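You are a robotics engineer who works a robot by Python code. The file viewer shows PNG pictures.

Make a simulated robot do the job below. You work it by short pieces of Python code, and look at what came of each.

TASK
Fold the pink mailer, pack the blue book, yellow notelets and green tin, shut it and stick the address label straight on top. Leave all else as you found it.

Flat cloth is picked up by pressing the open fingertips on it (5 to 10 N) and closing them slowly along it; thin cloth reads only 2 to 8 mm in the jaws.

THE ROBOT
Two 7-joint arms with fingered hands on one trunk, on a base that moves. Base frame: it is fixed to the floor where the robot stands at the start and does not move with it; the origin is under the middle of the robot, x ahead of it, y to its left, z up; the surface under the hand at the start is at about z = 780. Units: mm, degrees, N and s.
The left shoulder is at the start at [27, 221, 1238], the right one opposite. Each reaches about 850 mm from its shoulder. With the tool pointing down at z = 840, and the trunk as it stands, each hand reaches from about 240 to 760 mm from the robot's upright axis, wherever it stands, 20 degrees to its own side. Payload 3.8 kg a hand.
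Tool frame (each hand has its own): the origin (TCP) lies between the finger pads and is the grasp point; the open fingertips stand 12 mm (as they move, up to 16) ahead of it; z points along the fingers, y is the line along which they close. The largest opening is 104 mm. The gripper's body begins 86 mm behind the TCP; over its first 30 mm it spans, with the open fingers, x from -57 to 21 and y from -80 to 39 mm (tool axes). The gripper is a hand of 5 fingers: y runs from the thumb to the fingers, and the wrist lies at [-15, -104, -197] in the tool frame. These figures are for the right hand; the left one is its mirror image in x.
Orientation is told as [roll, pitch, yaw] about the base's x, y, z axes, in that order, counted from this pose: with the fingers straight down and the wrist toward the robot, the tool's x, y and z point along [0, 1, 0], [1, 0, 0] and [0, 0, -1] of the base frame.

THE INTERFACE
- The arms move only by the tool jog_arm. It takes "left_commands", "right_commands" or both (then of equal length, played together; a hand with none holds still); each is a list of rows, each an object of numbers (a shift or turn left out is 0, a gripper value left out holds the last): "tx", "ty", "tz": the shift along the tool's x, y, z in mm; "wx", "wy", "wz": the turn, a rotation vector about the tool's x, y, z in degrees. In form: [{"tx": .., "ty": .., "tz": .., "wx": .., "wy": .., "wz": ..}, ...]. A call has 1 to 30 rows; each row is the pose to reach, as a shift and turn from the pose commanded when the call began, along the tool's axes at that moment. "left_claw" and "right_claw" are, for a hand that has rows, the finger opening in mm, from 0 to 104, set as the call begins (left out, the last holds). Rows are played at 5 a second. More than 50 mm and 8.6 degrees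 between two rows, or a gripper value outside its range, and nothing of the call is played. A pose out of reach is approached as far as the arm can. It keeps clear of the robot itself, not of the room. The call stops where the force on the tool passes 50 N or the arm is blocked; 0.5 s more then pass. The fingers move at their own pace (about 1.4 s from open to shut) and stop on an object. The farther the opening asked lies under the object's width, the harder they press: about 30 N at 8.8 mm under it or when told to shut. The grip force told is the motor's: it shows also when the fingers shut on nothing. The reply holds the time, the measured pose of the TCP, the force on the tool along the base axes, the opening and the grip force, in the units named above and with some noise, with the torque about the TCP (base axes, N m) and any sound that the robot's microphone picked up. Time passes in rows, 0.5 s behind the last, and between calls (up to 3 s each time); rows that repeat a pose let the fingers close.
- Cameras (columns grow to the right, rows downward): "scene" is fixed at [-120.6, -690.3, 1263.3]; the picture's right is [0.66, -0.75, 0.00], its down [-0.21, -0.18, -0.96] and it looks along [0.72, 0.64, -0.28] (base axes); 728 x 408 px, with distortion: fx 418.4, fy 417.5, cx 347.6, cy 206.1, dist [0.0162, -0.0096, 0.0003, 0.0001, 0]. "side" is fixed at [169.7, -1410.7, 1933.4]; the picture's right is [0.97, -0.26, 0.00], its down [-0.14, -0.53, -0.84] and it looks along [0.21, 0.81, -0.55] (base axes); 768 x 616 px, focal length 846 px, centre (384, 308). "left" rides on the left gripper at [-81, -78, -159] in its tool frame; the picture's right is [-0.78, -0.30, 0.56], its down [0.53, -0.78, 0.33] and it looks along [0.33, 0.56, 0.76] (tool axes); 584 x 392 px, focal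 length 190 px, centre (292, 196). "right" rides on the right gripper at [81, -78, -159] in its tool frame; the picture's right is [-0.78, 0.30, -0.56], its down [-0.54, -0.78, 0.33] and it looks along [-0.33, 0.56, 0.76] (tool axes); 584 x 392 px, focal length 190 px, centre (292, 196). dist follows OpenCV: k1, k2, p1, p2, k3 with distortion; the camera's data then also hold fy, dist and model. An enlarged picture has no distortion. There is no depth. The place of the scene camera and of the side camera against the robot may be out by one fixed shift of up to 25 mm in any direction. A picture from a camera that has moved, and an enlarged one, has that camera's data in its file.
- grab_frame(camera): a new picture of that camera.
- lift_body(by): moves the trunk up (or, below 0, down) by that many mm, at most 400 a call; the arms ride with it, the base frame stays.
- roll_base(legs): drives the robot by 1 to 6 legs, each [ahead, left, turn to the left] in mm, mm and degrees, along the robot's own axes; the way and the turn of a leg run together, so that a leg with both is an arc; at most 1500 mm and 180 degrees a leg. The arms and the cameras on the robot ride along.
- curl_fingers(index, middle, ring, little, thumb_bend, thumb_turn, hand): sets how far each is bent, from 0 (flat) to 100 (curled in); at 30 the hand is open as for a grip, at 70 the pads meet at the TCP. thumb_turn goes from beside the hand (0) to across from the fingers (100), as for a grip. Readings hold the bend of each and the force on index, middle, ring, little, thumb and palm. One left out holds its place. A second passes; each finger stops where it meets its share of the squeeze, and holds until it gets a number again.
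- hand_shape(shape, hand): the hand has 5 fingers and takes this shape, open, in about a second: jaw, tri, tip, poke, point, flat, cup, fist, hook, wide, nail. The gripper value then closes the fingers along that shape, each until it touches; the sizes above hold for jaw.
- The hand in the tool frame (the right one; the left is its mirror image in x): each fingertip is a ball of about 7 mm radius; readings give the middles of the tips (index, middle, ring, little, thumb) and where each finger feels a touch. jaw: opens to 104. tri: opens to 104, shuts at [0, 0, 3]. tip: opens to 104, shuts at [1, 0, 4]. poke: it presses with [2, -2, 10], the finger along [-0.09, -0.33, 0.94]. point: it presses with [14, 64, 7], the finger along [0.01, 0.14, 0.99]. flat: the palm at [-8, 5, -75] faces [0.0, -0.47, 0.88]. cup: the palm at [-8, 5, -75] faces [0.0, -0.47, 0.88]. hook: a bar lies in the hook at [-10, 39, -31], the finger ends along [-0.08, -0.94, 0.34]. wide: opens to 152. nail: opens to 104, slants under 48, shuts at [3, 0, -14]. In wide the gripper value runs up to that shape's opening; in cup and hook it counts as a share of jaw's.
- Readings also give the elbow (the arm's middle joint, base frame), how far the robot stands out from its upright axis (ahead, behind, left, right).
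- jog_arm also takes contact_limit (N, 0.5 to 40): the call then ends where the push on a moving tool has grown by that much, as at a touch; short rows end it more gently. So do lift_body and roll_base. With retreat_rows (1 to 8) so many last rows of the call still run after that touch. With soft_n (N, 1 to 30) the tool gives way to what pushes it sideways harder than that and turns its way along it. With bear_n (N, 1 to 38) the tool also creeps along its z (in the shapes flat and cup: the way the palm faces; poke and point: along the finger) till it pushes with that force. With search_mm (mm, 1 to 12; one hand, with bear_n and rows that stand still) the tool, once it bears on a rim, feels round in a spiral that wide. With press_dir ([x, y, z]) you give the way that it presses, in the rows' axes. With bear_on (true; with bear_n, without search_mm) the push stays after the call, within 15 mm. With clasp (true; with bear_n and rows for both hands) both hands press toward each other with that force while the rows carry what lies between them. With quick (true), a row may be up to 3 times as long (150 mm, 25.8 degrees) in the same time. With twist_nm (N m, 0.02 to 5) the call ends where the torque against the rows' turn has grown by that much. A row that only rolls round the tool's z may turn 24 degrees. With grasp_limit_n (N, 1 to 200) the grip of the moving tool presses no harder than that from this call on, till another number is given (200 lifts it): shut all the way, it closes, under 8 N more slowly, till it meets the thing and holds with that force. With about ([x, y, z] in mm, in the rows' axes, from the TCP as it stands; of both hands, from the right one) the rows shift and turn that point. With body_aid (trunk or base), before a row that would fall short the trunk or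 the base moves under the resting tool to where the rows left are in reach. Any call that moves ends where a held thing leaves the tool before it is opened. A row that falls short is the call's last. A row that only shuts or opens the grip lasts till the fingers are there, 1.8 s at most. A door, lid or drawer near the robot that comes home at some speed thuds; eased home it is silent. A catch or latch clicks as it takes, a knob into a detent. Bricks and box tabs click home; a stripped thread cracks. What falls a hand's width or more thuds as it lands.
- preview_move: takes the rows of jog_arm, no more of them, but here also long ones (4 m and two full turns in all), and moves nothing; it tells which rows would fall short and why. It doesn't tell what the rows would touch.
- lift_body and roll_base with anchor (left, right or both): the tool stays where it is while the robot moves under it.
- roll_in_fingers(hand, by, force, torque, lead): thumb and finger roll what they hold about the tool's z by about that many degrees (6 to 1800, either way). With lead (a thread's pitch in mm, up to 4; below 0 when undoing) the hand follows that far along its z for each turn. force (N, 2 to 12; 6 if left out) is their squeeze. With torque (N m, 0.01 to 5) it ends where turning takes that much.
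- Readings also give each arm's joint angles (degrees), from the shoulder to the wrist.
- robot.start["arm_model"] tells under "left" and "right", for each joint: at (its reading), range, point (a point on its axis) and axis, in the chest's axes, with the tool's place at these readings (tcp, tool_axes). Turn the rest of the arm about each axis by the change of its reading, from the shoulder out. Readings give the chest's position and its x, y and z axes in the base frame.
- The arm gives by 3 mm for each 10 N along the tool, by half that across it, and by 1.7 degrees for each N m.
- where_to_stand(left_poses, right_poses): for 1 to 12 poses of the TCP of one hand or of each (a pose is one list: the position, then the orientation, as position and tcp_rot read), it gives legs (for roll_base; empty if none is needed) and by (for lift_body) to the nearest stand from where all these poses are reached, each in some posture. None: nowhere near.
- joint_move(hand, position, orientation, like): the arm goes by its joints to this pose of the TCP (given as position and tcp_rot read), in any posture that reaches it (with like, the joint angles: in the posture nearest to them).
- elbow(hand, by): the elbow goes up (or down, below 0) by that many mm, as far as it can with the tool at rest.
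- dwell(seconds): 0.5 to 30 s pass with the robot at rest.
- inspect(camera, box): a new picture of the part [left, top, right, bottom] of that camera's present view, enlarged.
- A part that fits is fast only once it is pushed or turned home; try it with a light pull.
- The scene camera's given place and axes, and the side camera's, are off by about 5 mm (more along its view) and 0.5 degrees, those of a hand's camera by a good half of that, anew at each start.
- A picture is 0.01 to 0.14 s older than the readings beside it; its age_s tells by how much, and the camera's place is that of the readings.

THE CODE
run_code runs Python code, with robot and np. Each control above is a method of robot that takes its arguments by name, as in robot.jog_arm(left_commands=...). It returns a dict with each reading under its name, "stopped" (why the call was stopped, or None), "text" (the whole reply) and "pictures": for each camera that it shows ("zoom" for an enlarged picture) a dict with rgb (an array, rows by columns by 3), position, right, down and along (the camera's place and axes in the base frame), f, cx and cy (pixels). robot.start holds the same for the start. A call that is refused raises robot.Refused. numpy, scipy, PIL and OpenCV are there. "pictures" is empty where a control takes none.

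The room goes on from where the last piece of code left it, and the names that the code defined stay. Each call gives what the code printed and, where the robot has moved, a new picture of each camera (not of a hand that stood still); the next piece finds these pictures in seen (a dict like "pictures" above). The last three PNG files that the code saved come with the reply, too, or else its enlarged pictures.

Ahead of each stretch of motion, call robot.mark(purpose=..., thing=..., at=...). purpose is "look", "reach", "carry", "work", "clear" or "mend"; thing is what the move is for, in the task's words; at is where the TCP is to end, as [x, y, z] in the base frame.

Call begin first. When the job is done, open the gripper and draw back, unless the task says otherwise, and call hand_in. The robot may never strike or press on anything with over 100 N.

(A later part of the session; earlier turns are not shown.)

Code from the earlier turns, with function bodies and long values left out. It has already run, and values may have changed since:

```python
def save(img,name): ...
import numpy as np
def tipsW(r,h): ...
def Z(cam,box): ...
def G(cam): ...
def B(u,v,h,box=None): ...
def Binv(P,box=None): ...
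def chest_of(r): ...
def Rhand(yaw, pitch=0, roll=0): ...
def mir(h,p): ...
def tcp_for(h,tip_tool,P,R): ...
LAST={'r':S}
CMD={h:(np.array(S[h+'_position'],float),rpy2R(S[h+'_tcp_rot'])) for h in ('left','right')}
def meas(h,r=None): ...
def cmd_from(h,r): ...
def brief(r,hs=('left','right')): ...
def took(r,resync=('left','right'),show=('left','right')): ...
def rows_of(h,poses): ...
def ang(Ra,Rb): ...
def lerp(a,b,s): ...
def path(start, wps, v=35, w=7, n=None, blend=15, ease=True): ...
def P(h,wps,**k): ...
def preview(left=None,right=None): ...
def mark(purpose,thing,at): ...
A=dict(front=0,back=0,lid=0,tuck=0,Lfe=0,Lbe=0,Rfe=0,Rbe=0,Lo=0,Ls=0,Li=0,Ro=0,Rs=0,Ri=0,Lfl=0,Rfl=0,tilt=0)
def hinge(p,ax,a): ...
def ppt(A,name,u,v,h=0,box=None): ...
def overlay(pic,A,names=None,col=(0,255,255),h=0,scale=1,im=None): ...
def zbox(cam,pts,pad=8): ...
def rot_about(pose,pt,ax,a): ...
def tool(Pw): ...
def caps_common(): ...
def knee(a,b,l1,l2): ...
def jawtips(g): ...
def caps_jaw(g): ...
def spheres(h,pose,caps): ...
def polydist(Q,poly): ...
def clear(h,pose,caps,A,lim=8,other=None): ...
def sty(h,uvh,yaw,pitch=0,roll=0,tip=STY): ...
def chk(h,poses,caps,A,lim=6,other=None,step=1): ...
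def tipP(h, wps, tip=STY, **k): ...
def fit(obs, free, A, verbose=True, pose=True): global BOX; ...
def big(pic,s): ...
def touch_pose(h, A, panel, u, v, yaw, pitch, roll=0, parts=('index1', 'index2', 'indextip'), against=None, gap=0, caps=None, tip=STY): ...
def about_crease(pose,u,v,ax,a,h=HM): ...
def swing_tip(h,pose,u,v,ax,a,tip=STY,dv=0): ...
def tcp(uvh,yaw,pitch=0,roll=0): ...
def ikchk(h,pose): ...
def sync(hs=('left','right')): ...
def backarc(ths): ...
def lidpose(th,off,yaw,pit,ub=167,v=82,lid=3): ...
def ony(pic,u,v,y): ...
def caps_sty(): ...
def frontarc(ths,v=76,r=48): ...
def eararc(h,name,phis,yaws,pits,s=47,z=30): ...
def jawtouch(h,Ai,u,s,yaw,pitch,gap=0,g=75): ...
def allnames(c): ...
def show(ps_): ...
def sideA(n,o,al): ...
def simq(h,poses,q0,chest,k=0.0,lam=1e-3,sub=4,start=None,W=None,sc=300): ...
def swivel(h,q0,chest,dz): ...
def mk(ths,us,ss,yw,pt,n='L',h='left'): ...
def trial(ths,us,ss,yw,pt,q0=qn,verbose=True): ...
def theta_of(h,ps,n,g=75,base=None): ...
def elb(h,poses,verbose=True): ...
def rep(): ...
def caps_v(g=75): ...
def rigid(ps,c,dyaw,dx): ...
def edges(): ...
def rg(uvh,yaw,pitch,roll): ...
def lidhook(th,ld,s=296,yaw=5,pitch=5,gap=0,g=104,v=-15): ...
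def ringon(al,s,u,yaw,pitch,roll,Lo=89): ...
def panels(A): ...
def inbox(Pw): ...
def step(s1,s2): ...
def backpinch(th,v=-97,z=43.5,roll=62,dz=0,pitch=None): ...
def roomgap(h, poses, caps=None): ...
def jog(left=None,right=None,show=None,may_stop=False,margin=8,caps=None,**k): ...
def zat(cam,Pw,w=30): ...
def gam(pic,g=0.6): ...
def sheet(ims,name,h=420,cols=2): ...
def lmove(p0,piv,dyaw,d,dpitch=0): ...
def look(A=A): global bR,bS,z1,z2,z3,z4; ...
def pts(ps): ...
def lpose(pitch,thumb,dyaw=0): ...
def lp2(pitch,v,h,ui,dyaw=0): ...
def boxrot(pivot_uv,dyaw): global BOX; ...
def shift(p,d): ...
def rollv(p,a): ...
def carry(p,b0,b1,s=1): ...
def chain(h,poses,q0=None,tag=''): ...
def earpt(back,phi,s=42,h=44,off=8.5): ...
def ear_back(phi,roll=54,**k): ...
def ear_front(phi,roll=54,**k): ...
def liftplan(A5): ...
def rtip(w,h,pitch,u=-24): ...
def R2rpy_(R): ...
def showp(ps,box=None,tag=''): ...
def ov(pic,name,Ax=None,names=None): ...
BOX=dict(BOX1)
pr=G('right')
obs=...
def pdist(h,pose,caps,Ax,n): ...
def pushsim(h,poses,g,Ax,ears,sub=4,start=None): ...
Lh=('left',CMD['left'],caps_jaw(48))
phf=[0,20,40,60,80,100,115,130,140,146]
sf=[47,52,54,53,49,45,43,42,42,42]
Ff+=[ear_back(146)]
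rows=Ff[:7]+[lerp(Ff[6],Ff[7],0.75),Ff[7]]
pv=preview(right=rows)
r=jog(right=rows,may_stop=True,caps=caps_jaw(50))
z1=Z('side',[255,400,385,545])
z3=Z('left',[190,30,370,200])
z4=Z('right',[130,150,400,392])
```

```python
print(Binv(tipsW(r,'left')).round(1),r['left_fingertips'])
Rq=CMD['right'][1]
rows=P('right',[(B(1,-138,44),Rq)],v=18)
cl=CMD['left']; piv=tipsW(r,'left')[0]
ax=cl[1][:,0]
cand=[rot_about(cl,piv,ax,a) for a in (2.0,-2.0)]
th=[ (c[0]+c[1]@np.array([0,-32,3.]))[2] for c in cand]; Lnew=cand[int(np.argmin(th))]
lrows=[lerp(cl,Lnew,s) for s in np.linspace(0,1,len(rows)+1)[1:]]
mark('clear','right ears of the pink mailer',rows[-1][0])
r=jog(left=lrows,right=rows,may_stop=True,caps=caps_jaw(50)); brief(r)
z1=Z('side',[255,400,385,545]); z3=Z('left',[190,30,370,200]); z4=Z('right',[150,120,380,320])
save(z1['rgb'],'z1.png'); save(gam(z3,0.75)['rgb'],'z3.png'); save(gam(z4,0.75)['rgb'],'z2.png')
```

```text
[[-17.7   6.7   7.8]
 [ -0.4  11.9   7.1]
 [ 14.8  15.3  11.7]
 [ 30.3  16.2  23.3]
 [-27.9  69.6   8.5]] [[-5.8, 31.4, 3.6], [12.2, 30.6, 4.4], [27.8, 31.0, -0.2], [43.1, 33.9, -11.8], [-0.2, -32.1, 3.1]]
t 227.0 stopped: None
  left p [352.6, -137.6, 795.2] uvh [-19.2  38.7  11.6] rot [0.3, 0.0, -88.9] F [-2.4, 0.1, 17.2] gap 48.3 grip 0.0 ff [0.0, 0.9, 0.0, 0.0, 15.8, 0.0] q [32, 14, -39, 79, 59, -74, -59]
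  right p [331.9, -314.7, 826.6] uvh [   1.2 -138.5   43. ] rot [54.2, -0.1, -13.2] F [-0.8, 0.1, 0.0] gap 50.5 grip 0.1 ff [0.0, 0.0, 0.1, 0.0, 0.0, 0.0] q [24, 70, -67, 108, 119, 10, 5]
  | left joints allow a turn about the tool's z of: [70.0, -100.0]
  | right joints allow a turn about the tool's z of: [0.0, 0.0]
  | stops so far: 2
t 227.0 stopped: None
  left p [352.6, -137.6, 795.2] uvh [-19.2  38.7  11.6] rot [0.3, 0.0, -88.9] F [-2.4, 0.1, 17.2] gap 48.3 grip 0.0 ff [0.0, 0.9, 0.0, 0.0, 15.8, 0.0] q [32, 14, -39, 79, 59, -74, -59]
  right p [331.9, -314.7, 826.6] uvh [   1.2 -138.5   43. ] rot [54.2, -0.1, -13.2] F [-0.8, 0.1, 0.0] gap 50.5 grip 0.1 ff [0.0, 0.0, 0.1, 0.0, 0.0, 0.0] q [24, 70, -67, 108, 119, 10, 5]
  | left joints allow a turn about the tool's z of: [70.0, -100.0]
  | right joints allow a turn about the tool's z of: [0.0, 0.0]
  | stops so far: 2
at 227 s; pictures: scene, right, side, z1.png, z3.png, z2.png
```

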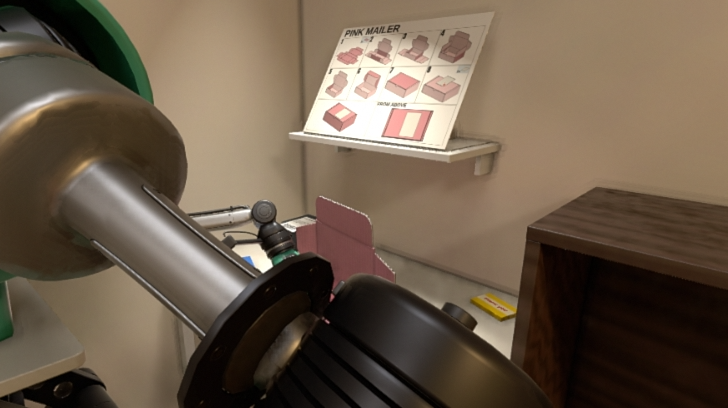

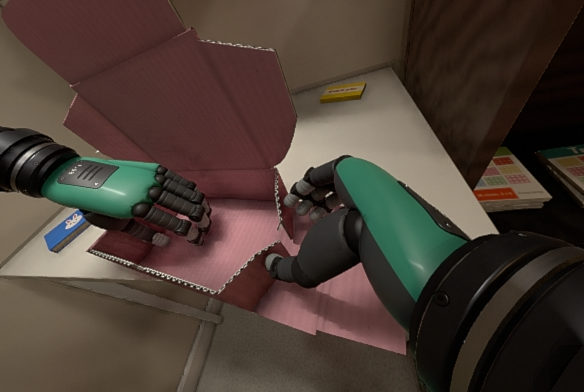

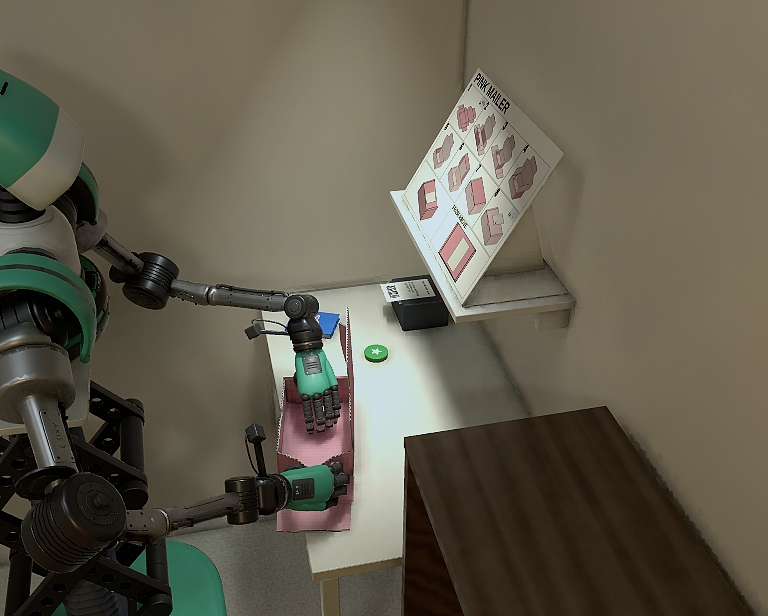

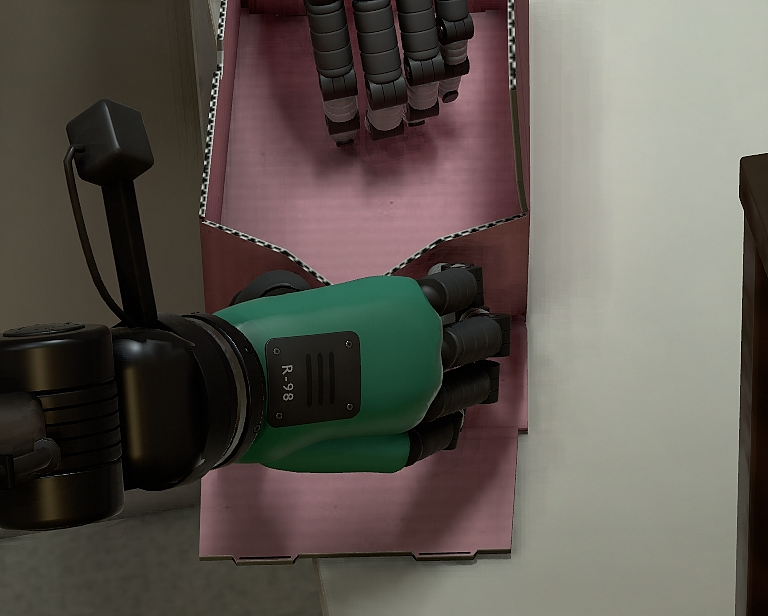

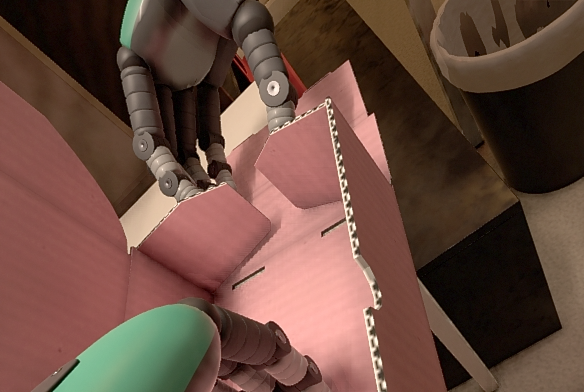

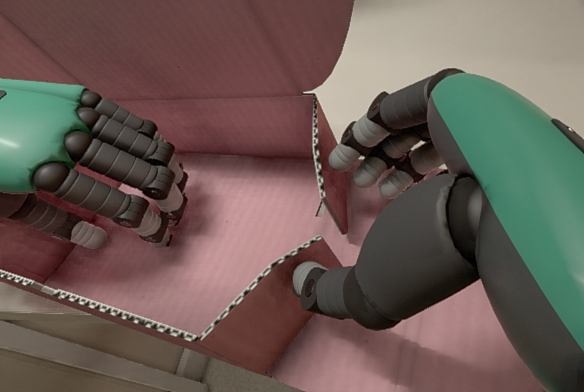

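```python
obs=[(z1,200,556,'Ri',-63.5,-238.8,0),(z1,511,549,'Ri',63.5,-238.8,0),(z1,528,430,'Ro',70.5,-171.5,0),
 (z1,438,241,'Rbe',127,-144,-1.5),(z1,524,214,'Rbe',129.5,-105.3,-1.5),(z3,226,183,'Rbe',114,-169.5,-1.5),(z3,180,202,'Rbe',127,-144,-1.5),(z3,270,224,'Rbe',76,-169.5,-1.5),(z1,203,217,'front',-132.3,-105.3,-1.5),
 (z1,284,251,'Rfe',-127.5,-144,-1.5),(z3,271,133,'Rfe',-127.5,-144,-1.5),(z3,256,166,'Rfe',-114,-170,-1.5),(z3,328,100,'front',-132.3,-105.3,-1.5),(z4,320,238,'Rfe',-114,-170,-1.5),(z4,198,339,'front',-132.3,-105.3,-1.5),(z1,512,89,'Rfl',241,-150.5,-1.5),(z4,346,233,'Rbe',76,-169.5,-1.5)]
fit(obs,['front','back','lid','Rfe','Rbe'],A)
save(overlay(z1,A),'z1.png'); save(overlay(gam(z3,0.75),A),'z3.png')
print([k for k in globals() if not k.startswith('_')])
```

```text
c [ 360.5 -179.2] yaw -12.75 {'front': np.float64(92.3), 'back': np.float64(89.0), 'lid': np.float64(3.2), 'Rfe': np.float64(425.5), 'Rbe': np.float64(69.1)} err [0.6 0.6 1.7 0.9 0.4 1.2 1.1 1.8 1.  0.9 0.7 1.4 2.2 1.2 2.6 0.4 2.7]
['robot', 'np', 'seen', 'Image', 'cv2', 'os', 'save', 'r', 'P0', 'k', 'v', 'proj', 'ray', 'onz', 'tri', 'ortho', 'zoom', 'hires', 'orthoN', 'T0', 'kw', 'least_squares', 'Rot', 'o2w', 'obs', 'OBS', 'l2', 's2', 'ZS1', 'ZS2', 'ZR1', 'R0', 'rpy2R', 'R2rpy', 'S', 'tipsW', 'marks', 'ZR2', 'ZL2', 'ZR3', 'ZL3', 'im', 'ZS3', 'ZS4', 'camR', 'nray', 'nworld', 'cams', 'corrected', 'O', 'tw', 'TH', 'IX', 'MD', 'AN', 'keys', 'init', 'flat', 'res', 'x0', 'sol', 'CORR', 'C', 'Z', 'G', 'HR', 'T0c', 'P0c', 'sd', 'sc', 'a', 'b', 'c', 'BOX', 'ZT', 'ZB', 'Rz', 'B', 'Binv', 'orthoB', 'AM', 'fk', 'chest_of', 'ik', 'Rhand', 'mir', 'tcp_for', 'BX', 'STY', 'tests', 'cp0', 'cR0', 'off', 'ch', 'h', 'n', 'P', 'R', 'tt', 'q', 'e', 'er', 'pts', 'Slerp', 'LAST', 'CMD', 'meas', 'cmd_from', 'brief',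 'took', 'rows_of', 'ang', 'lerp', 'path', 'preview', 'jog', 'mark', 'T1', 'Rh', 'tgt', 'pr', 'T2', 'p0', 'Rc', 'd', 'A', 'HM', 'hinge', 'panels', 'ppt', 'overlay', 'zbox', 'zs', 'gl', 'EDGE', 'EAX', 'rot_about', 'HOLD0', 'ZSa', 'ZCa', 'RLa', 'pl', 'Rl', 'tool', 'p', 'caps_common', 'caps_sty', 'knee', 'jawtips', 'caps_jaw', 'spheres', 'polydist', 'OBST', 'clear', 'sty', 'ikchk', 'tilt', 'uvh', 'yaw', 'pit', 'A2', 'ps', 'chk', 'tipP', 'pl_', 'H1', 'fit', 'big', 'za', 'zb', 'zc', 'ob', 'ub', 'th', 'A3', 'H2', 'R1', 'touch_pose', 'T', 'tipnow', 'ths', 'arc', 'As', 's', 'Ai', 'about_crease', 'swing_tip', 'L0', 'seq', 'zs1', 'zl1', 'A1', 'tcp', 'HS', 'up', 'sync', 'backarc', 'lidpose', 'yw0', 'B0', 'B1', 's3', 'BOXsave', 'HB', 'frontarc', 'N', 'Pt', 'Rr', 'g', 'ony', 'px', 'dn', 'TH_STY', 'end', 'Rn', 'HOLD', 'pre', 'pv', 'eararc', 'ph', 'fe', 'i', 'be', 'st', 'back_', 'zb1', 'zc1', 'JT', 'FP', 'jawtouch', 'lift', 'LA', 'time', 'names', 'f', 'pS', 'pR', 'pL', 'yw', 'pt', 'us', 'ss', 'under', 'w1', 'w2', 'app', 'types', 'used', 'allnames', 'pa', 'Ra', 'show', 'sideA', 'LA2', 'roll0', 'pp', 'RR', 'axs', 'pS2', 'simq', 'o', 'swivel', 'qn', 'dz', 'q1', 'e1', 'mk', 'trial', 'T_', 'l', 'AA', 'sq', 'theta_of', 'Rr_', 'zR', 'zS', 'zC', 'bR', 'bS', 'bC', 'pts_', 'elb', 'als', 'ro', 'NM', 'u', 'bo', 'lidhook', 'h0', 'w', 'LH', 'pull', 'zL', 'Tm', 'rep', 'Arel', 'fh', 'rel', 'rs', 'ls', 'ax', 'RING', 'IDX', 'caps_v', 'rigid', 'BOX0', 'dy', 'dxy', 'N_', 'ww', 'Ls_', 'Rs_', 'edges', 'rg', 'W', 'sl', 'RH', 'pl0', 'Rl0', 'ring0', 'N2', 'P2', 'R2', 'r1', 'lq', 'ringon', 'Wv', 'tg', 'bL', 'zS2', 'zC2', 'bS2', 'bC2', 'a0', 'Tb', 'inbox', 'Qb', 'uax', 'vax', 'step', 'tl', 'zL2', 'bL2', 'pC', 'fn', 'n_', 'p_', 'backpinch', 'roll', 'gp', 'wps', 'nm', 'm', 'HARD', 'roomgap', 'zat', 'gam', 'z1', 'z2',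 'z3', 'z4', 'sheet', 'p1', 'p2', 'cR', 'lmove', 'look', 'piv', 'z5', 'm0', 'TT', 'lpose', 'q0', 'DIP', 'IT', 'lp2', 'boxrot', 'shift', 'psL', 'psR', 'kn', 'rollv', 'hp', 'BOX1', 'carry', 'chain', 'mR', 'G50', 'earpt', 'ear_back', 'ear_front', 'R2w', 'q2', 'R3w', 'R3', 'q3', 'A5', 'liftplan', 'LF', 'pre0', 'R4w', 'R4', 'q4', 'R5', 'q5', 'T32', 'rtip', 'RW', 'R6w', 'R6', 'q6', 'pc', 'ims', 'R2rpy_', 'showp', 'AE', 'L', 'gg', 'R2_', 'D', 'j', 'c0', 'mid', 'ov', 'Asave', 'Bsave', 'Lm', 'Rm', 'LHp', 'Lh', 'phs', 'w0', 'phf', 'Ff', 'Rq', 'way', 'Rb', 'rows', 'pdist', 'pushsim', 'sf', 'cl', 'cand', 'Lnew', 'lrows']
at 227 s; pictures: z1.png, z3.png
```

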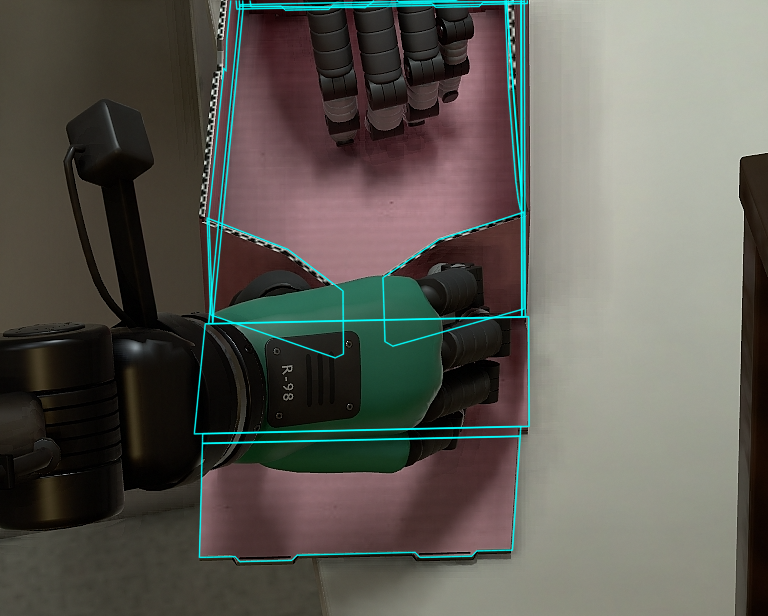

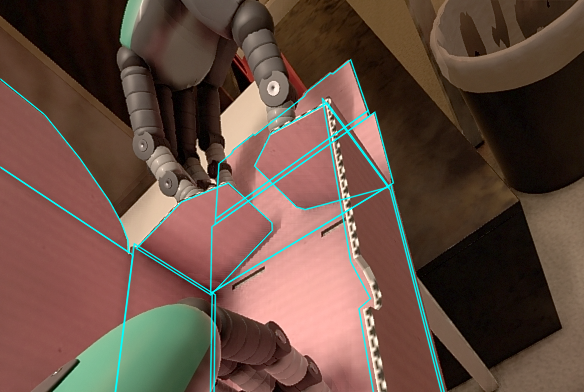

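```python
A['Rfe']=65.5
for n in ['A1','A2','A3','Ai','Arel','Asave','a0']:
    v=globals().get(n)
    if isinstance(v,dict): print(n,{k:round(float(x),1) for k,x in v.items() if np.isscalar(x) and abs(x)>0.01})
for n in ['As','LA','LA2','AA']:
    v=globals().get(n)
    try: print(n,{k:round(float(x),1) for k,x in v[0].items() if abs(x)>0.01})
    except Exception as e: print(n,type(v))
import linecache
ks=[k for k in linecache.cache if '<' in k or 'piece' in k or 'code' in k]
print(len(ks),ks[:5],ks[-5:])
```

```text
A1 {'front': 84.9, 'back': 86.2, 'lid': 11.4, 'Lfe': 90.0, 'Lbe': 90.0, 'Lo': 89.0, 'Ls': 70.2, 'Li': 64.8, 'Lfl': 18.7, 'Rfl': -0.4, 'edge': -48.7}
A2 {'front': 84.3, 'back': 84.0, 'lid': 7.0, 'Lfe': 90.0, 'Lbe': 90.0, 'Rfe': -2.2, 'Rbe': 0.4, 'Lo': 79.9, 'Ls': 46.4, 'Li': 78.1, 'Lfl': 18.7, 'Rfl': -0.4, 'edge': -48.7}
A3 {'front': 83.3, 'back': 83.2, 'lid': 5.5, 'Lfe': 90.0, 'Lbe': 90.0, 'Rfe': -2.2, 'Rbe': 0.4, 'Lo': 83.0, 'Ls': 55.0, 'Li': 74.0, 'Lfl': 18.7, 'Rfl': -0.4, 'edge': -48.7}
Ai {'front': 61.1, 'back': 65.6, 'lid': 6.1, 'Lfe': 88.0, 'Lbe': 88.0, 'Lo': 90.0, 'Ls': 3.0, 'Li': 3.0, 'Lfl': 23.7, 'Rfl': -0.4, 'edge': -48.7}
Arel {'front': 65.1, 'back': 74.0, 'lid': 7.0, 'Lfe': 102.4, 'Lbe': 89.4, 'Lo': 88.9, 'Ls': 45.2, 'Li': 20.0, 'Lfl': 22.5, 'Rfl': -0.4, 'edge': -48.7}
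Asave {'front': 92.3, 'back': 86.7, 'lid': 4.9, 'Lfe': 90.0, 'Lbe': 90.0, 'Rfe': -2.2, 'Rbe': 0.4, 'Lo': 90.3, 'Ls': 100.0, 'Li': 79.7, 'Lfl': 24.9, 'Rfl': 0.1, 'edge': -48.7}
a0 {'front': 83.5, 'back': 85.7, 'lid': 8.9, 'Lfe': 90.0, 'Lbe': 90.0, 'Lo': 85.7, 'Ls': 22.3, 'Li': 114.0, 'Lfl': 18.7, 'Rfl': -0.4, 'edge': -48.7}
As {'back': 28.0, 'lid': 5.0, 'Lfl': 42.0, 'edge': -48.7}
LA {'front': 61.1, 'back': 65.6, 'lid': 6.1, 'Lfe': 76.8, 'Lbe': 68.1, 'Lfl': 23.7, 'Rfl': -0.4, 'edge': -48.7}
LA2 {'front': 61.1, 'back': 65.6, 'lid': 6.1, 'Lfe': 76.8, 'Lbe': 68.1, 'Lo': 90.0, 'Ls': 5.0, 'Li': 5.0, 'Lfl': 23.7, 'Rfl': -0.4, 'edge': -48.7}
AA {'front': 92.3, 'back': 86.7, 'lid': 4.9, 'Lfe': 90.0, 'Lbe': 90.0, 'Rfe': 95.0, 'Rbe': 95.0, 'Lo': 90.3, 'Ls': 100.0, 'Li': 79.7, 'Lfl': 24.9, 'Rfl': 0.1, 'edge': -48.7}
206 ['code0', 'code1', 'code2', 'code3', 'code4'] ['code201', 'code202', 'code203', 'code204', 'code205']
at 227 s; pictures: none, as the robot has not moved
```

```python
A['front']=91.3; A['back']=88.8
sync(); Lh=('left',CMD['left'],caps_jaw(48)); Rq=Rhand(BOX['yaw'],0,54)
e1=P('right',[(B(1.8,-84,41),Rq)],v=20)
e2=path(e1[-1],[(B(1.8,-72,39),Rq)],n=4,ease=False)
gs=[50]*len(e1)+[62,75,87,95]
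_=pushsim('right',e1+e2,gs,A,['Rfe','Rbe'])
print(clear('right',e2[-1],caps_jaw(95),_,12,Lh))
```

```text
0 [   2. -131.   44.] {'Rfe': 72, 'Rbe': 75} [('thumbtip', np.float64(0.2), [-113.0, -147.0, -11.0]), ('indextip', np.float64(0.4), [116.0, -145.0, -10.0])] {}
1 [   2. -117.   43.] {'Rfe': 92, 'Rbe': 96} [('thumbtip', np.float64(0.1), [-113.0, -142.0, -11.0]), ('indextip', np.float64(0.2), [115.0, -141.0, -10.0])] {}
2 [   2. -103.   42.] {'Rfe': 114, 'Rbe': 118} [('thumbtip', np.float64(0.3), [-112.0, -141.0, -12.0]), ('indextip', np.float64(0.5), [114.0, -142.0, -10.0])] {}
3 [  2. -89.  41.] {'Rfe': 132, 'Rbe': 134} [('thumbtip', np.float64(0.5), [-111.0, -145.0, -12.0]), ('indextip', np.float64(0.0), [114.0, -147.0, -10.0])] {}
4 [  2. -84.  41.] {'Rfe': 136, 'Rbe': 139} [('thumbtip', np.float64(0.6), [-111.0, -148.0, -12.0]), ('indextip', np.float64(0.4), [113.0, -150.0, -10.0])] {}
5 [  2. -81.  40.] {'Rfe': 146, 'Rbe': 148} [('thumbtip', np.float64(0.5), [-110.0, -145.0, -12.0]), ('indextip', np.float64(0.6), [113.0, -148.0, -11.0])] {}
6 [  2. -78.  40.] {'Rfe': 156, 'Rbe': 158} [('thumbtip', np.float64(0.1), [-109.0, -142.0, -11.0]), ('indextip', np.float64(0.7), [113.0, -146.0, -11.0])] {'middle2|back': 5.0}
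7 [  2. -75.  39.] {'Rfe': 166, 'Rbe': 167} [('thumbtip', np.float64(0.5), [-109.0, -141.0, -12.0]), ('indextip', np.float64(0.4), [112.0, -145.0, -10.0])] {'middle2|back': 2.1, 'middle1|back': 3.1}
8 [  2. -72.  39.] {'Rfe': 174, 'Rbe': 173} [('thumbtip', np.float64(0.5), [-108.0, -142.0, -12.0]), ('indextip', np.float64(0.2), [112.0, -147.0, -10.0])] {'middle2|back': 0.6, 'middle1|back': 0.9, 'ringtip|back': 3.6, 'ring2|back': 3.6, 'thumbtip|front': 4.6, 'middletip|back': 4.8}
{('indextip', 'Rbe'): 0.2, ('thumbtip', 'Rfe'): 0.5, ('middle2', 'Rbe'): 0.5, ('middle2', 'back'): 0.6, ('middle1', 'Rbe'): 0.8, ('middle1', 'back'): 0.9, ('middletip', 'Rbe'): 1.1, ('ringtip', 'Rbe'): 1.4, ('index2', 'Rbe'): 2.2, ('ring2', 'Rbe'): 2.5, ('ringtip', 'back'): 3.6, ('ring2', 'back'): 3.6, ('thumbtip', 'front'): 4.6, ('middletip', 'back'): 4.8, ('indextip', 'back'): 5.1, ('thumb1', 'Rfe'): 5.8, ('index2', 'back'): 6.2, ('middle1', 'Rfl'): 6.6, ('littletip', 'Rbe'): 7.3, ('littletip', 'back'): 7.4, ('middle2', 'Rfl'): 7.6, ('thumb1', 'front'): 8.1, ('littletip', 'Ro'): 8.5, ('index2', 'lid'): 8.9, ('littletip', 'base'): 9.0, ('middle2', 'lid'): 9.3, ('middle1', 'lid'): 9.5, ('index1', 'Rfl'): 9.5, ('index1', 'lid'): 9.7, ('index2', 'Rfl'): 10.0, ('ringtip', 'base'): 10.2, ('index1', 'back'): 10.7, ('index1', 'Rbe'): 10.9, ('littletip', 'table'): 11.6}
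at 227 s; pictures: scene, side
```

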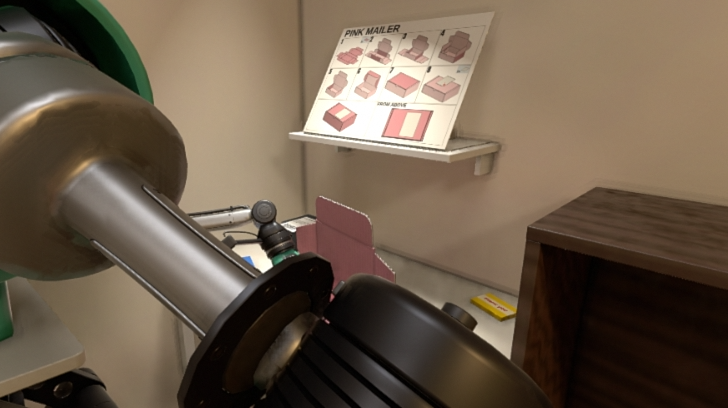

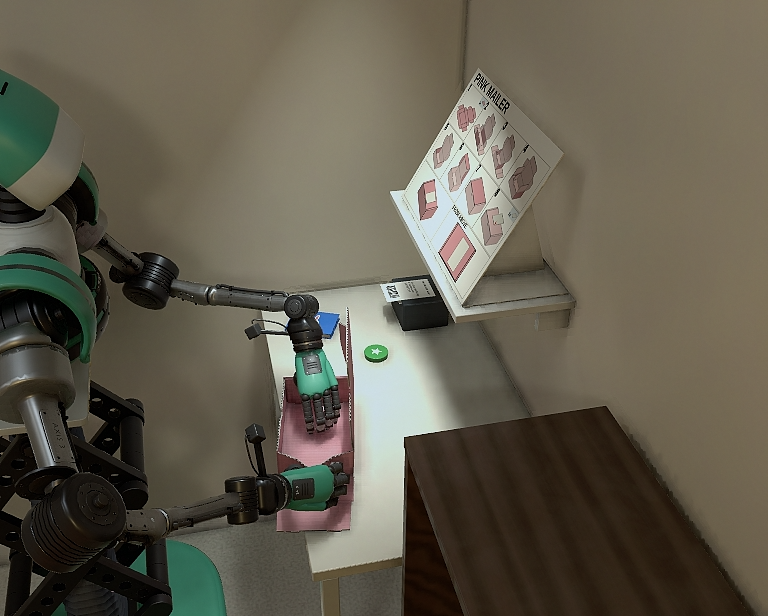

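```python
Rq=Rhand(BOX['yaw']-5,0,54)
e1=P('right',[(B(1.5,-85,41),Rq)],v=20)
e2=path(e1[-1],[(B(1.3,-73,39),Rq)],n=3,ease=False); e2+=[e2[-1]]*2
_=pushsim('right',[e1[-1],e2[-1]],[50,95],dict(A,Rfe=120,Rbe=120),['Rfe','Rbe'],start=e1[-2])
print({k:v for k,v in clear('right',e2[-1],caps_jaw(95),_,6,Lh).items()})
cl=CMD['left']; tw_=tipsW(LAST['r'],'left'); piv=(tw_[0]+tw_[4])/2; ax=cl[1][:,0]
cand=[rot_about(cl,piv,ax,a) for a in (1.2,-1.2)]
th=[ (c[0]+c[1]@np.array([0,-32,3.]))[2] for c in cand]; Lnew=cand[int(np.argmax(th))]
lrows=[lerp(cl,Lnew,s) for s in np.linspace(0,1,len(e1)+1)[1:]]
mark('work','right ears of the pink mailer',e2[-1][0])
r=jog(left=lrows,right=e1,may_stop=True,caps=caps_jaw(50))
if not r['stopped']:
    r=jog(right=e2,right_claw=95,may_stop=True,caps=caps_jaw(95))
brief(r); print(Binv(tipsW(r,'right')).round(1),r['right_touch'])
z1=Z('side',[255,380,385,525]); z3=Z('left',[190,30,370,200]); z4=Z('right',[150,120,380,340])
save(z1['rgb'],'z1.png'); save(gam(z3,0.75)['rgb'],'z3.png'); save(gam(z4,0.75)['rgb'],'z2.png')
```

```text
0 [  2. -85.  41.] {'Rfe': 138, 'Rbe': 136} [('thumbtip', np.float64(0.5), [-111.0, -149.0, -12.0]), ('indextip', np.float64(0.5), [113.0, -148.0, -11.0])] {}
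1 [  1. -73.  39.] {'Rfe': 174, 'Rbe': 172} [('thumbtip', np.float64(0.3), [-108.0, -146.0, -12.0]), ('indextip', np.float64(0.3), [112.0, -141.0, -10.0])] {'middle2|back': 4.4, 'thumbtip|front': 4.5}
{('thumbtip', 'Rfe'): 0.3, ('indextip', 'Rbe'): 0.3, ('middletip', 'Rbe'): 2.2, ('middle2', 'Rbe'): 2.7, ('index2', 'Rbe'): 3.2, ('ringtip', 'Rbe'): 3.9, ('thumb1', 'Rfe'): 4.1, ('middle2', 'back'): 4.4, ('thumbtip', 'front'): 4.5, ('indextip', 'back'): 5.2, ('ringtip', 'back'): 5.7, ('middletip', 'back'): 5.8, ('ring2', 'Rbe'): 5.9}
t 228.5 stopped: None
  left p [352.8, -138.4, 794.8] uvh [-16.5  38.1  11.2] rot [0.3, -0.2, -89.0] F [-0.1, -0.3, 16.8] gap 46.8 grip 0.0 ff [11.3, 0.4, 0.0, 0.0, 4.7, 0.0] q [32, 14, -39, 79, 59, -74, -60]
  right p [342.1, -262.9, 824.2] uvh [  0.5 -85.7  40.6] rot [53.9, -0.3, -17.8] F [-0.4, -1.0, -0.4] gap 49.3 grip 0.1 ff [0.8, 0.1, 0.1, 0.0, 0.7, 0.0] q [36, 63, -80, 110, 142, 24, -15]
  | left joints allow a turn about the tool's z of: [70.0, -100.0]
  | right joints allow a turn about the tool's z of: [10.0, -10.0]
  | stops so far: 2
t 230.0 stopped: None
  right p [344.8, -250.8, 824.7] uvh [  0.5 -73.3  41.1] rot [54.4, 0.1, -18.0] F [-3.9, -1.2, 0.5] gap 93.9 grip 0.1 ff [2.8, 1.1, 0.1, 0.0, 0.4, 0.0] q [36, 61, -81, 109, 144, 25, -16]
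  | right joints allow a turn about the tool's z of: [10.0, -10.0]
  | stops so far: 2
t 230.0 stopped: None
  left p [353.1, -138.1, 794.3] uvh [-16.3  38.4  10.7] rot [0.3, 0.0, -89.1] F [1.4, 0.0, 14.7] gap 48.5 grip 0.1 ff [8.9, 2.0, 0.0, 0.0, 3.8, 0.1] q [32, 14, -39, 79, 59, -74, -60]
  right p [344.8, -250.8, 824.7] uvh [  0.5 -73.3  41.1] rot [54.4, 0.1, -18.0] F [-3.9, -1.2, 0.5] gap 93.9 grip 0.1 ff [2.8, 1.1, 0.1, 0.0, 0.4, 0.0] q [36, 61, -81, 109, 144, 25, -16]
  | right joints allow a turn about the tool's z of: [10.0, -10.0]
  | stops so far: 2
[[  58.6  -72.2   44. ]
 [  54.4  -82.1   30. ]
 [  53.5  -94.4   18.7]
 [  50.8 -116.8   16.3]
 [ -56.2  -64.2   41.8]] [[10.0, 65.4, 7.2], [-11.2, 69.8, -10.4], None, None, [6.9, -63.9, 7.9]]
at 230 s; pictures: scene, right, side, z1.png, z3.png, z2.png
```

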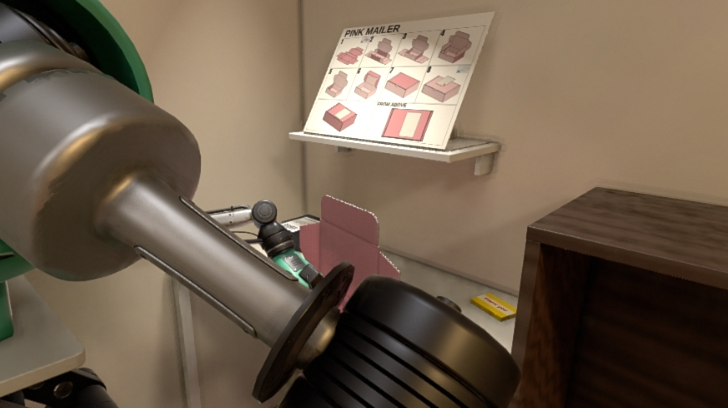

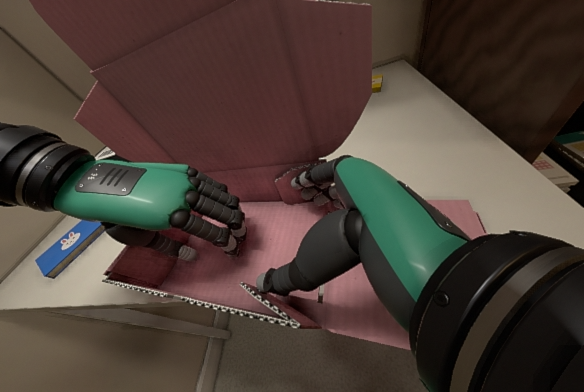

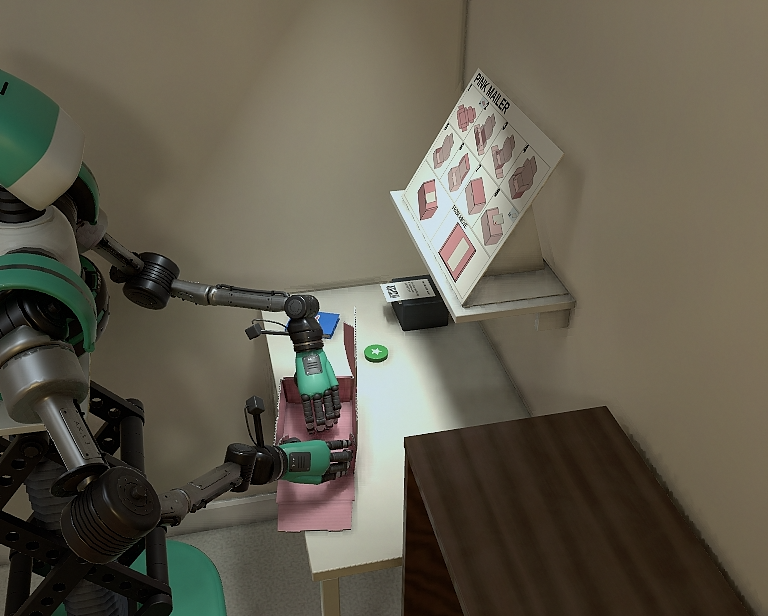

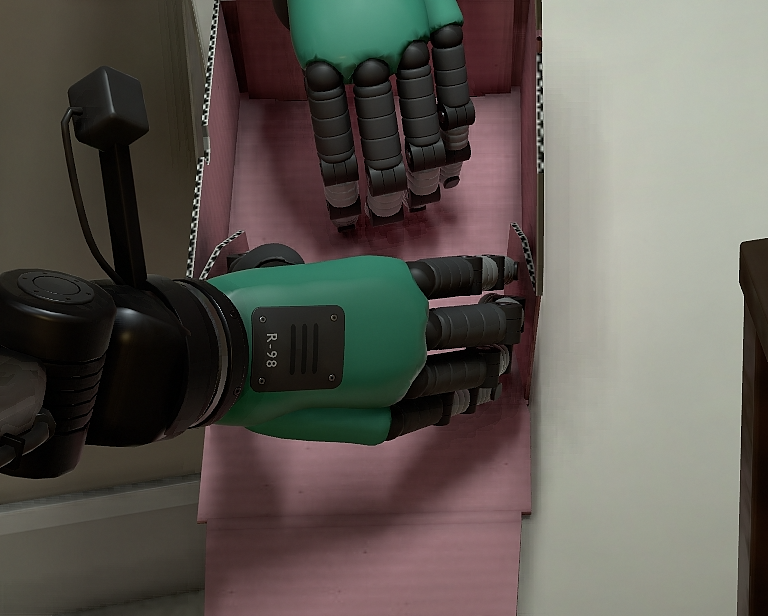

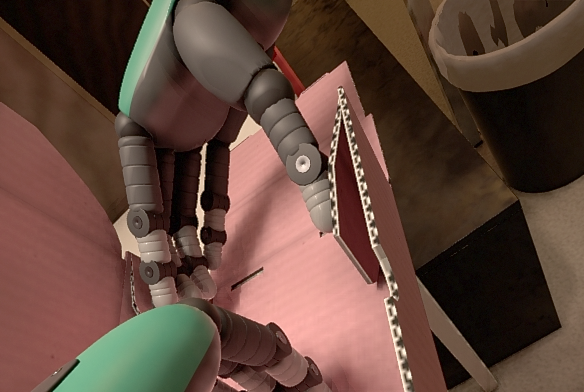

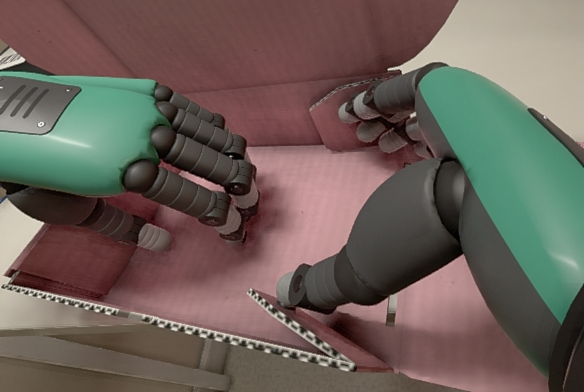

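```python
A.update(Rfe=163,Rbe=168,front=86,back=84)
obs=[(z1,197,520,'Ro',-70.5,-171.5,0),(z1,531,513,'Ro',70.5,-171.5,0),(z1,244,231,'Rfe',-114,-170,-1.5),(z1,511,223,'Rbe',114,-169.5,-1.5),(z3,342,88,'front',-132.3,-105.3,-1.5),(z3,334,234,'Rfe',-114,-170,-1.5),(z3,370,282,'Rfe',-76.5,-170,-1.5),
(z4,249,290,'Rfe',-114,-170,-1.5),(z4,353,368,'front',-132.3,-105.3,-1.5),(z4,310,106,'Rbe',114,-169.5,-1.5),(z4,326,150,'Rbe',76,-169.5,-1.5),(z1,540,172,'Rfl',241,-150.5,-1.5),(z4,3,287,'front',-132.3,105.3,-1.5),(z3,345,62,'Ri',-63.5,-238.8,0)]
fit(obs,['front','back','lid','Rfe','Rbe'],A)
save(overlay(z1,A),'z1.png'); save(overlay(gam(z3,0.75),A),'z3.png')
```

```text
c [ 360.1 -180. ] yaw -12.35 {'front': np.float64(83.6), 'back': np.float64(77.4), 'lid': np.float64(15.9), 'Rfe': np.float64(162.7), 'Rbe': np.float64(166.2)} err [0.5 0.6 0.6 0.5 3.  0.9 1.3 1.8 1.1 0.9 0.9 1.6 2.3 1.2]
at 230 s; pictures: z1.png, z3.png
```

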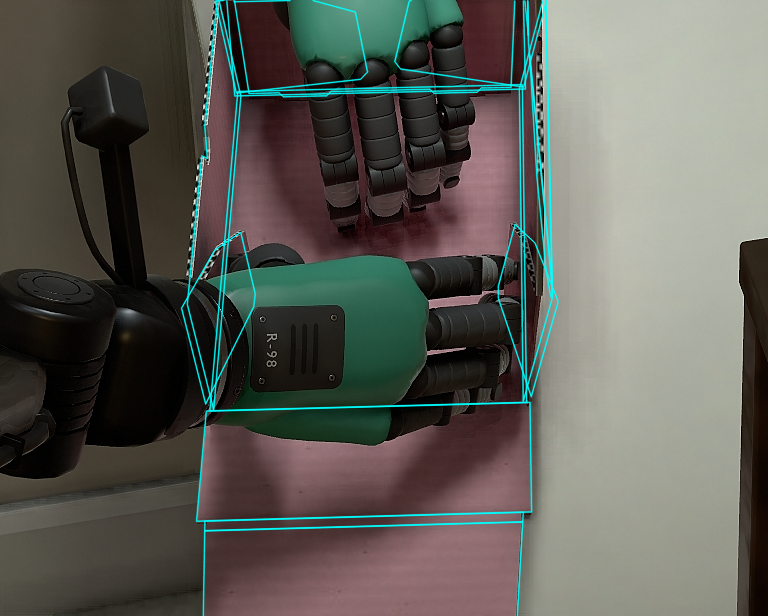

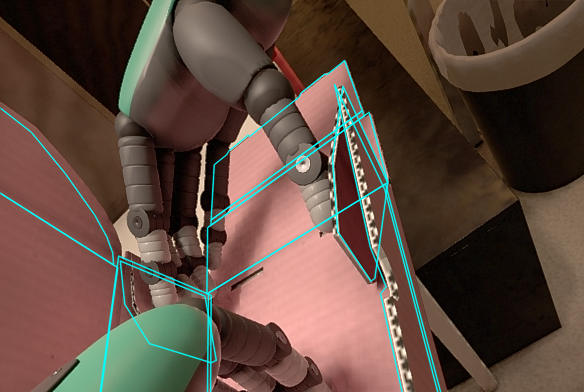

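```python
c=CMD['right']
rows=[shift(c,(-3.5,0,0)),shift(c,(-5.5,0,0)),shift(c,(-5.5,0,0))]
rows+=path(rows[-1],[shift(c,(-1,-25,1)),tcp((-8,-152,50),-2,-3,50)],v=22,blend=8)
showp(rows)
mark('work','right ears of the pink mailer',rows[-1][0])
r=jog(right=rows,may_stop=True,caps=caps_jaw(95)); brief(r)
z1=Z('side',[255,400,385,545]); z3=Z('left',[190,30,370,200]); z4=Z('right',[150,120,380,320])
save(z1['rgb'],'z1.png'); save(gam(z3,0.75)['rgb'],'z3.png'); save(gam(z4,0.75)['rgb'],'z2.png')
```

```text
[ -2.5 -72.1  39. ] [ 54.   0. -18.]
   [ -4.5 -72.1  39. ] [ 54.   0. -18.]
   [ -4.5 -72.1  39. ] [ 54.   0. -18.]
   [ -2.9 -80.9  39.4] [ 54.   0. -18.]
   [ -0.7 -98.6  40.5] [ 54.  -0. -18.]
   [  -2.8 -116.2   43.5] [ 53.  -1. -17.]
   [  -5.3 -133.6   46.7] [ 51.  -2. -16.]
   [  -7.1 -145.9   48.9] [ 50.  -3. -15.]
   [  -8. -152.   50.] [ 50.  -3. -14.]
t 232.8 stopped: None
  right p [319.5, -325.2, 835.0] uvh [  -8.6 -150.5   51.4] rot [50.3, -2.6, -14.3] F [0.1, 0.5, 0.0] gap 95.6 grip 0.0 ff [0.1, 0.0, 0.0, 0.1, 0.0, 0.0] q [30, 74, -75, 113, 128, 17, -5]
  | right joints allow a turn about the tool's z of: [0.0, 0.0]
  | stops so far: 2
t 232.8 stopped: None
  left p [353.1, -138.0, 794.8] uvh [-15.9  39.6  11.2] rot [0.3, 0.1, -89.0] F [-0.6, 1.3, 16.6] gap 46.9 grip 0.1 ff [4.3, 5.6, 0.1, 0.0, 6.8, 0.0] q [32, 14, -39, 79, 59, -74, -59]
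  right p [319.5, -325.2, 835.0] uvh [  -8.6 -150.5   51.4] rot [50.3, -2.6, -14.3] F [0.1, 0.5, 0.0] gap 95.6 grip 0.0 ff [0.1, 0.0, 0.0, 0.1, 0.0, 0.0] q [30, 74, -75, 113, 128, 17, -5]
  | right joints allow a turn about the tool's z of: [0.0, 0.0]
  | stops so far: 2
at 233 s; pictures: scene, right, side, z1.png, z3.png, z2.png
```

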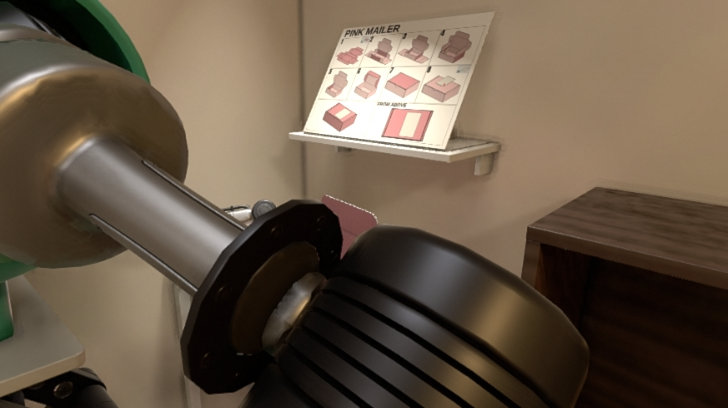

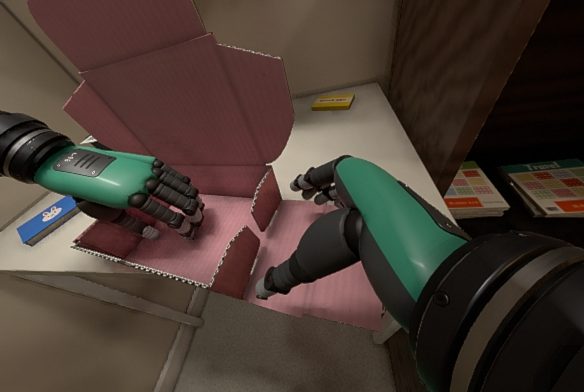

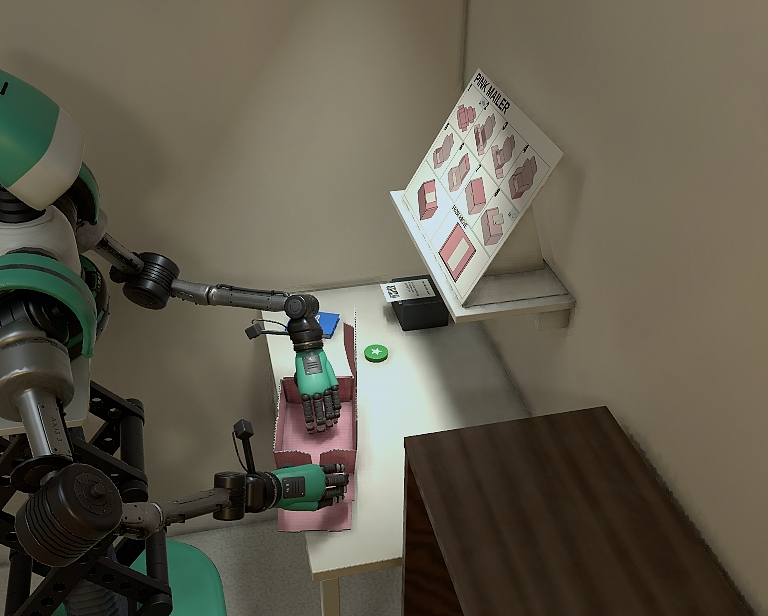

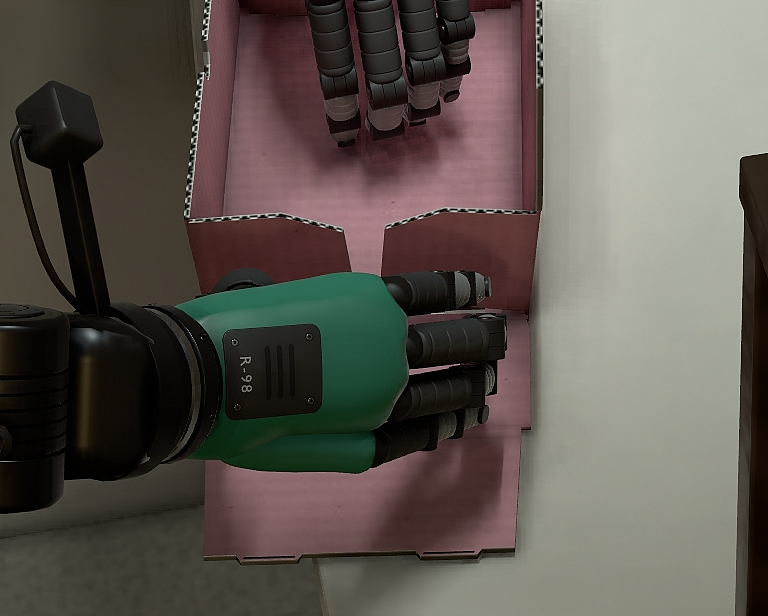

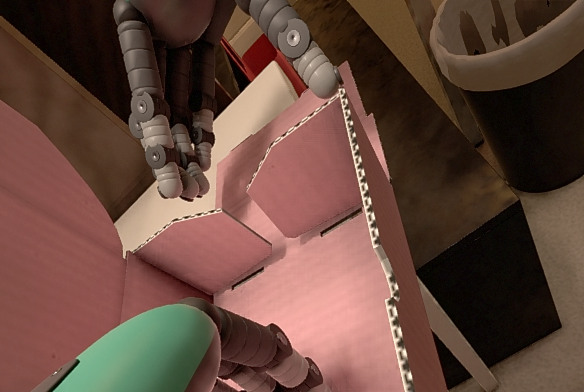

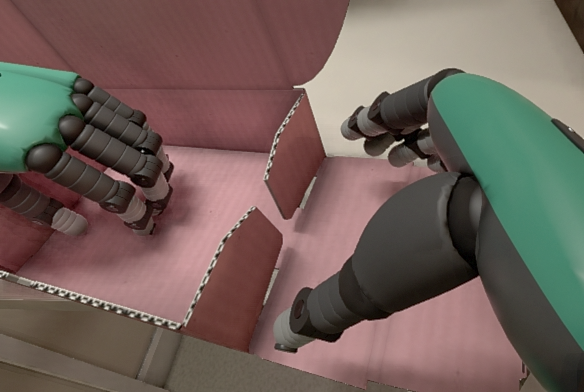

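```python
A.update(Rfe=90,Rbe=90,front=83,back=82,lid=10)
obs=[(z1,204,558,'Ri',-63.5,-238.8,0),(z1,515,549,'Ri',63.5,-238.8,0),(z1,531,427,'Ro',70.5,-171.5,0),
(z1,343,229,'Rfe',-114,-170,-1.5),(z1,283,214,'Rfe',-127.5,-144,-1.5),(z1,386,226,'Rbe',114,-169.5,-1.5),(z1,446,209,'Rbe',127,-144,-1.5),(z1,538,211,'Rbe',129.5,-105.3,-1.5),(z1,186,219,'front',-132.3,-105.3,-1.5),
(z3,343,89,'front',-132.3,-105.3,-1.5),(z3,248,190,'Rfe',-114,-170,-1.5),(z3,222,210,'Rbe',114,-169.5,-1.5),(z3,271,247,'Rbe',76,-169.5,-1.5),(z3,288,237,'Rfe',-76.5,-170,-1.5),
(z4,255,207,'Rfe',-114,-170,-1.5),(z4,266,178,'Rbe',114,-169.5,-1.5),(z4,183,327,'front',-132.3,-105.3,-1.5),(z1,540,88,'Rfl',241,-150.5,-1.5),(z3,345,62,'Ri',-63.5,-238.8,0)]
fit(obs,['front','back','lid','Rfe','Rbe'],A); edges()
save(overlay(z1,A),'z1.png')
sync(); ch=chest_of(LAST['r']); Lh=('left',CMD['left'],caps_jaw(48))
LF,AA=liftplan(A)
pre=(LF[0][0]+np.array([0,0,-9.]),LF[0][1]); pre0=shift(pre,(-40,0,-2))
R4w=[tcp((-80,-200,48),3,-28,26),shift(tcp((-128,-221,-15),5,-52,8),(0,0,0)),pre0,pre]
R4=P('right',R4w,v=35,w=7.5,blend=25)
q4=chain('right',R4,None,'R4'); chk('right',R4,caps_jaw(75),A,lim=12); print(roomgap('right',R4))
R5=path(R4[-1],LF,v=15,w=6,blend=0)
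q5=chain('right',R5,q4,'R5'); chk('right',LF,caps_jaw(75),AA,lim=7)
```

```text
c [ 358.6 -179.3] yaw -11.91 {'front': np.float64(85.5), 'back': np.float64(84.4), 'lid': np.float64(4.8), 'Rfe': np.float64(93.0), 'Rbe': np.float64(93.7)} err [0.7 0.6 0.9 1.  2.  0.9 0.5 1.4 0.3 3.8 2.2 1.9 1.3 2.2 2.8 3.2 2.7 0.5
 1. ]
table edge u at v: [(107, -78.6), (0, -59.2), (-107, -39.9), (-210, -21.3)]
R4 13 elbow [ -55. -643.  991.] [ -21. -518. 1164.] q [ 11.  38. -86.  69.  92.  93. -32.] margin [ 74.  61.  58.  19.  36.  19. 133.] err 0.0 maxstep 17.0
12 {'middle2|Ri': 6.5, 'middle1|Ri': 8.9}
{'cab': (136.0, 'little1', 0), 'shelf': (328.6, 'index1', 0), 'wallL': (627.7, 'cam', 10), 'wallB': (407.9, 'indextip', 0), 'disp': (496.6, 'indextip', 0), 'table': (64.6, 'palm', 0)}
R5 19 elbow [ -49. -652.  996.] [  31. -524. 1207.] q [ 63.  72. -91. 101. -36.  39.  87.] margin [77. 59. 56. 27. 71. 22. 85.] err 0.0 maxstep 25.0
0 {'middle2|Ri': -0.2, 'index2|Ri': 5.4, 'ring2|Ri': 6.1}
1 {'middle2|Ri': -0.0, 'index2|Ri': 4.7}
2 {'middle2|Ri': -0.0, 'middle1|Ri': 3.2, 'index2|Ri': 5.1}
3 {'index2|Ri': -0.1, 'middle2|Ri': 1.0, 'middle1|Ri': 3.4, 'index1|Ri': 4.8}
4 {'index2|Ri': -0.0, 'index1|Ri': -0.0}
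5 {'index2|Ri': -0.2, 'index1|Ri': 3.0}
6 {'index2|Ri': -0.2}
7 {'index2|Ri': -0.1, 'indextip|Ri': 5.5, 'middle2|Ri': 6.1}
8 {'index2|Ri': -0.1, 'indextip|Ri': 2.0, 'middle2|Ri': 3.1}
9 {'indextip|Ri': -0.0, 'index2|Ri': 0.1, 'middle2|Ri': 0.5, 'middletip|Ri': 3.7, 'ring2|Ri': 6.4, 'ringtip|Ri': 6.9}
10 {'indextip|Ri': -0.0, 'middle2|Ri': 0.6, 'index2|Ri': 1.3, 'middletip|Ri': 1.4, 'ringtip|Ri': 3.0, 'ring2|Ri': 3.6}
11 {'middletip|Ri': -0.1, 'indextip|Ri': -0.0, 'middle2|Ri': 0.1, 'ringtip|Ri': 0.4, 'ring2|Ri': 1.8, 'index2|Ri': 2.1}
at 233 s; pictures: scene, side, z1.png
```

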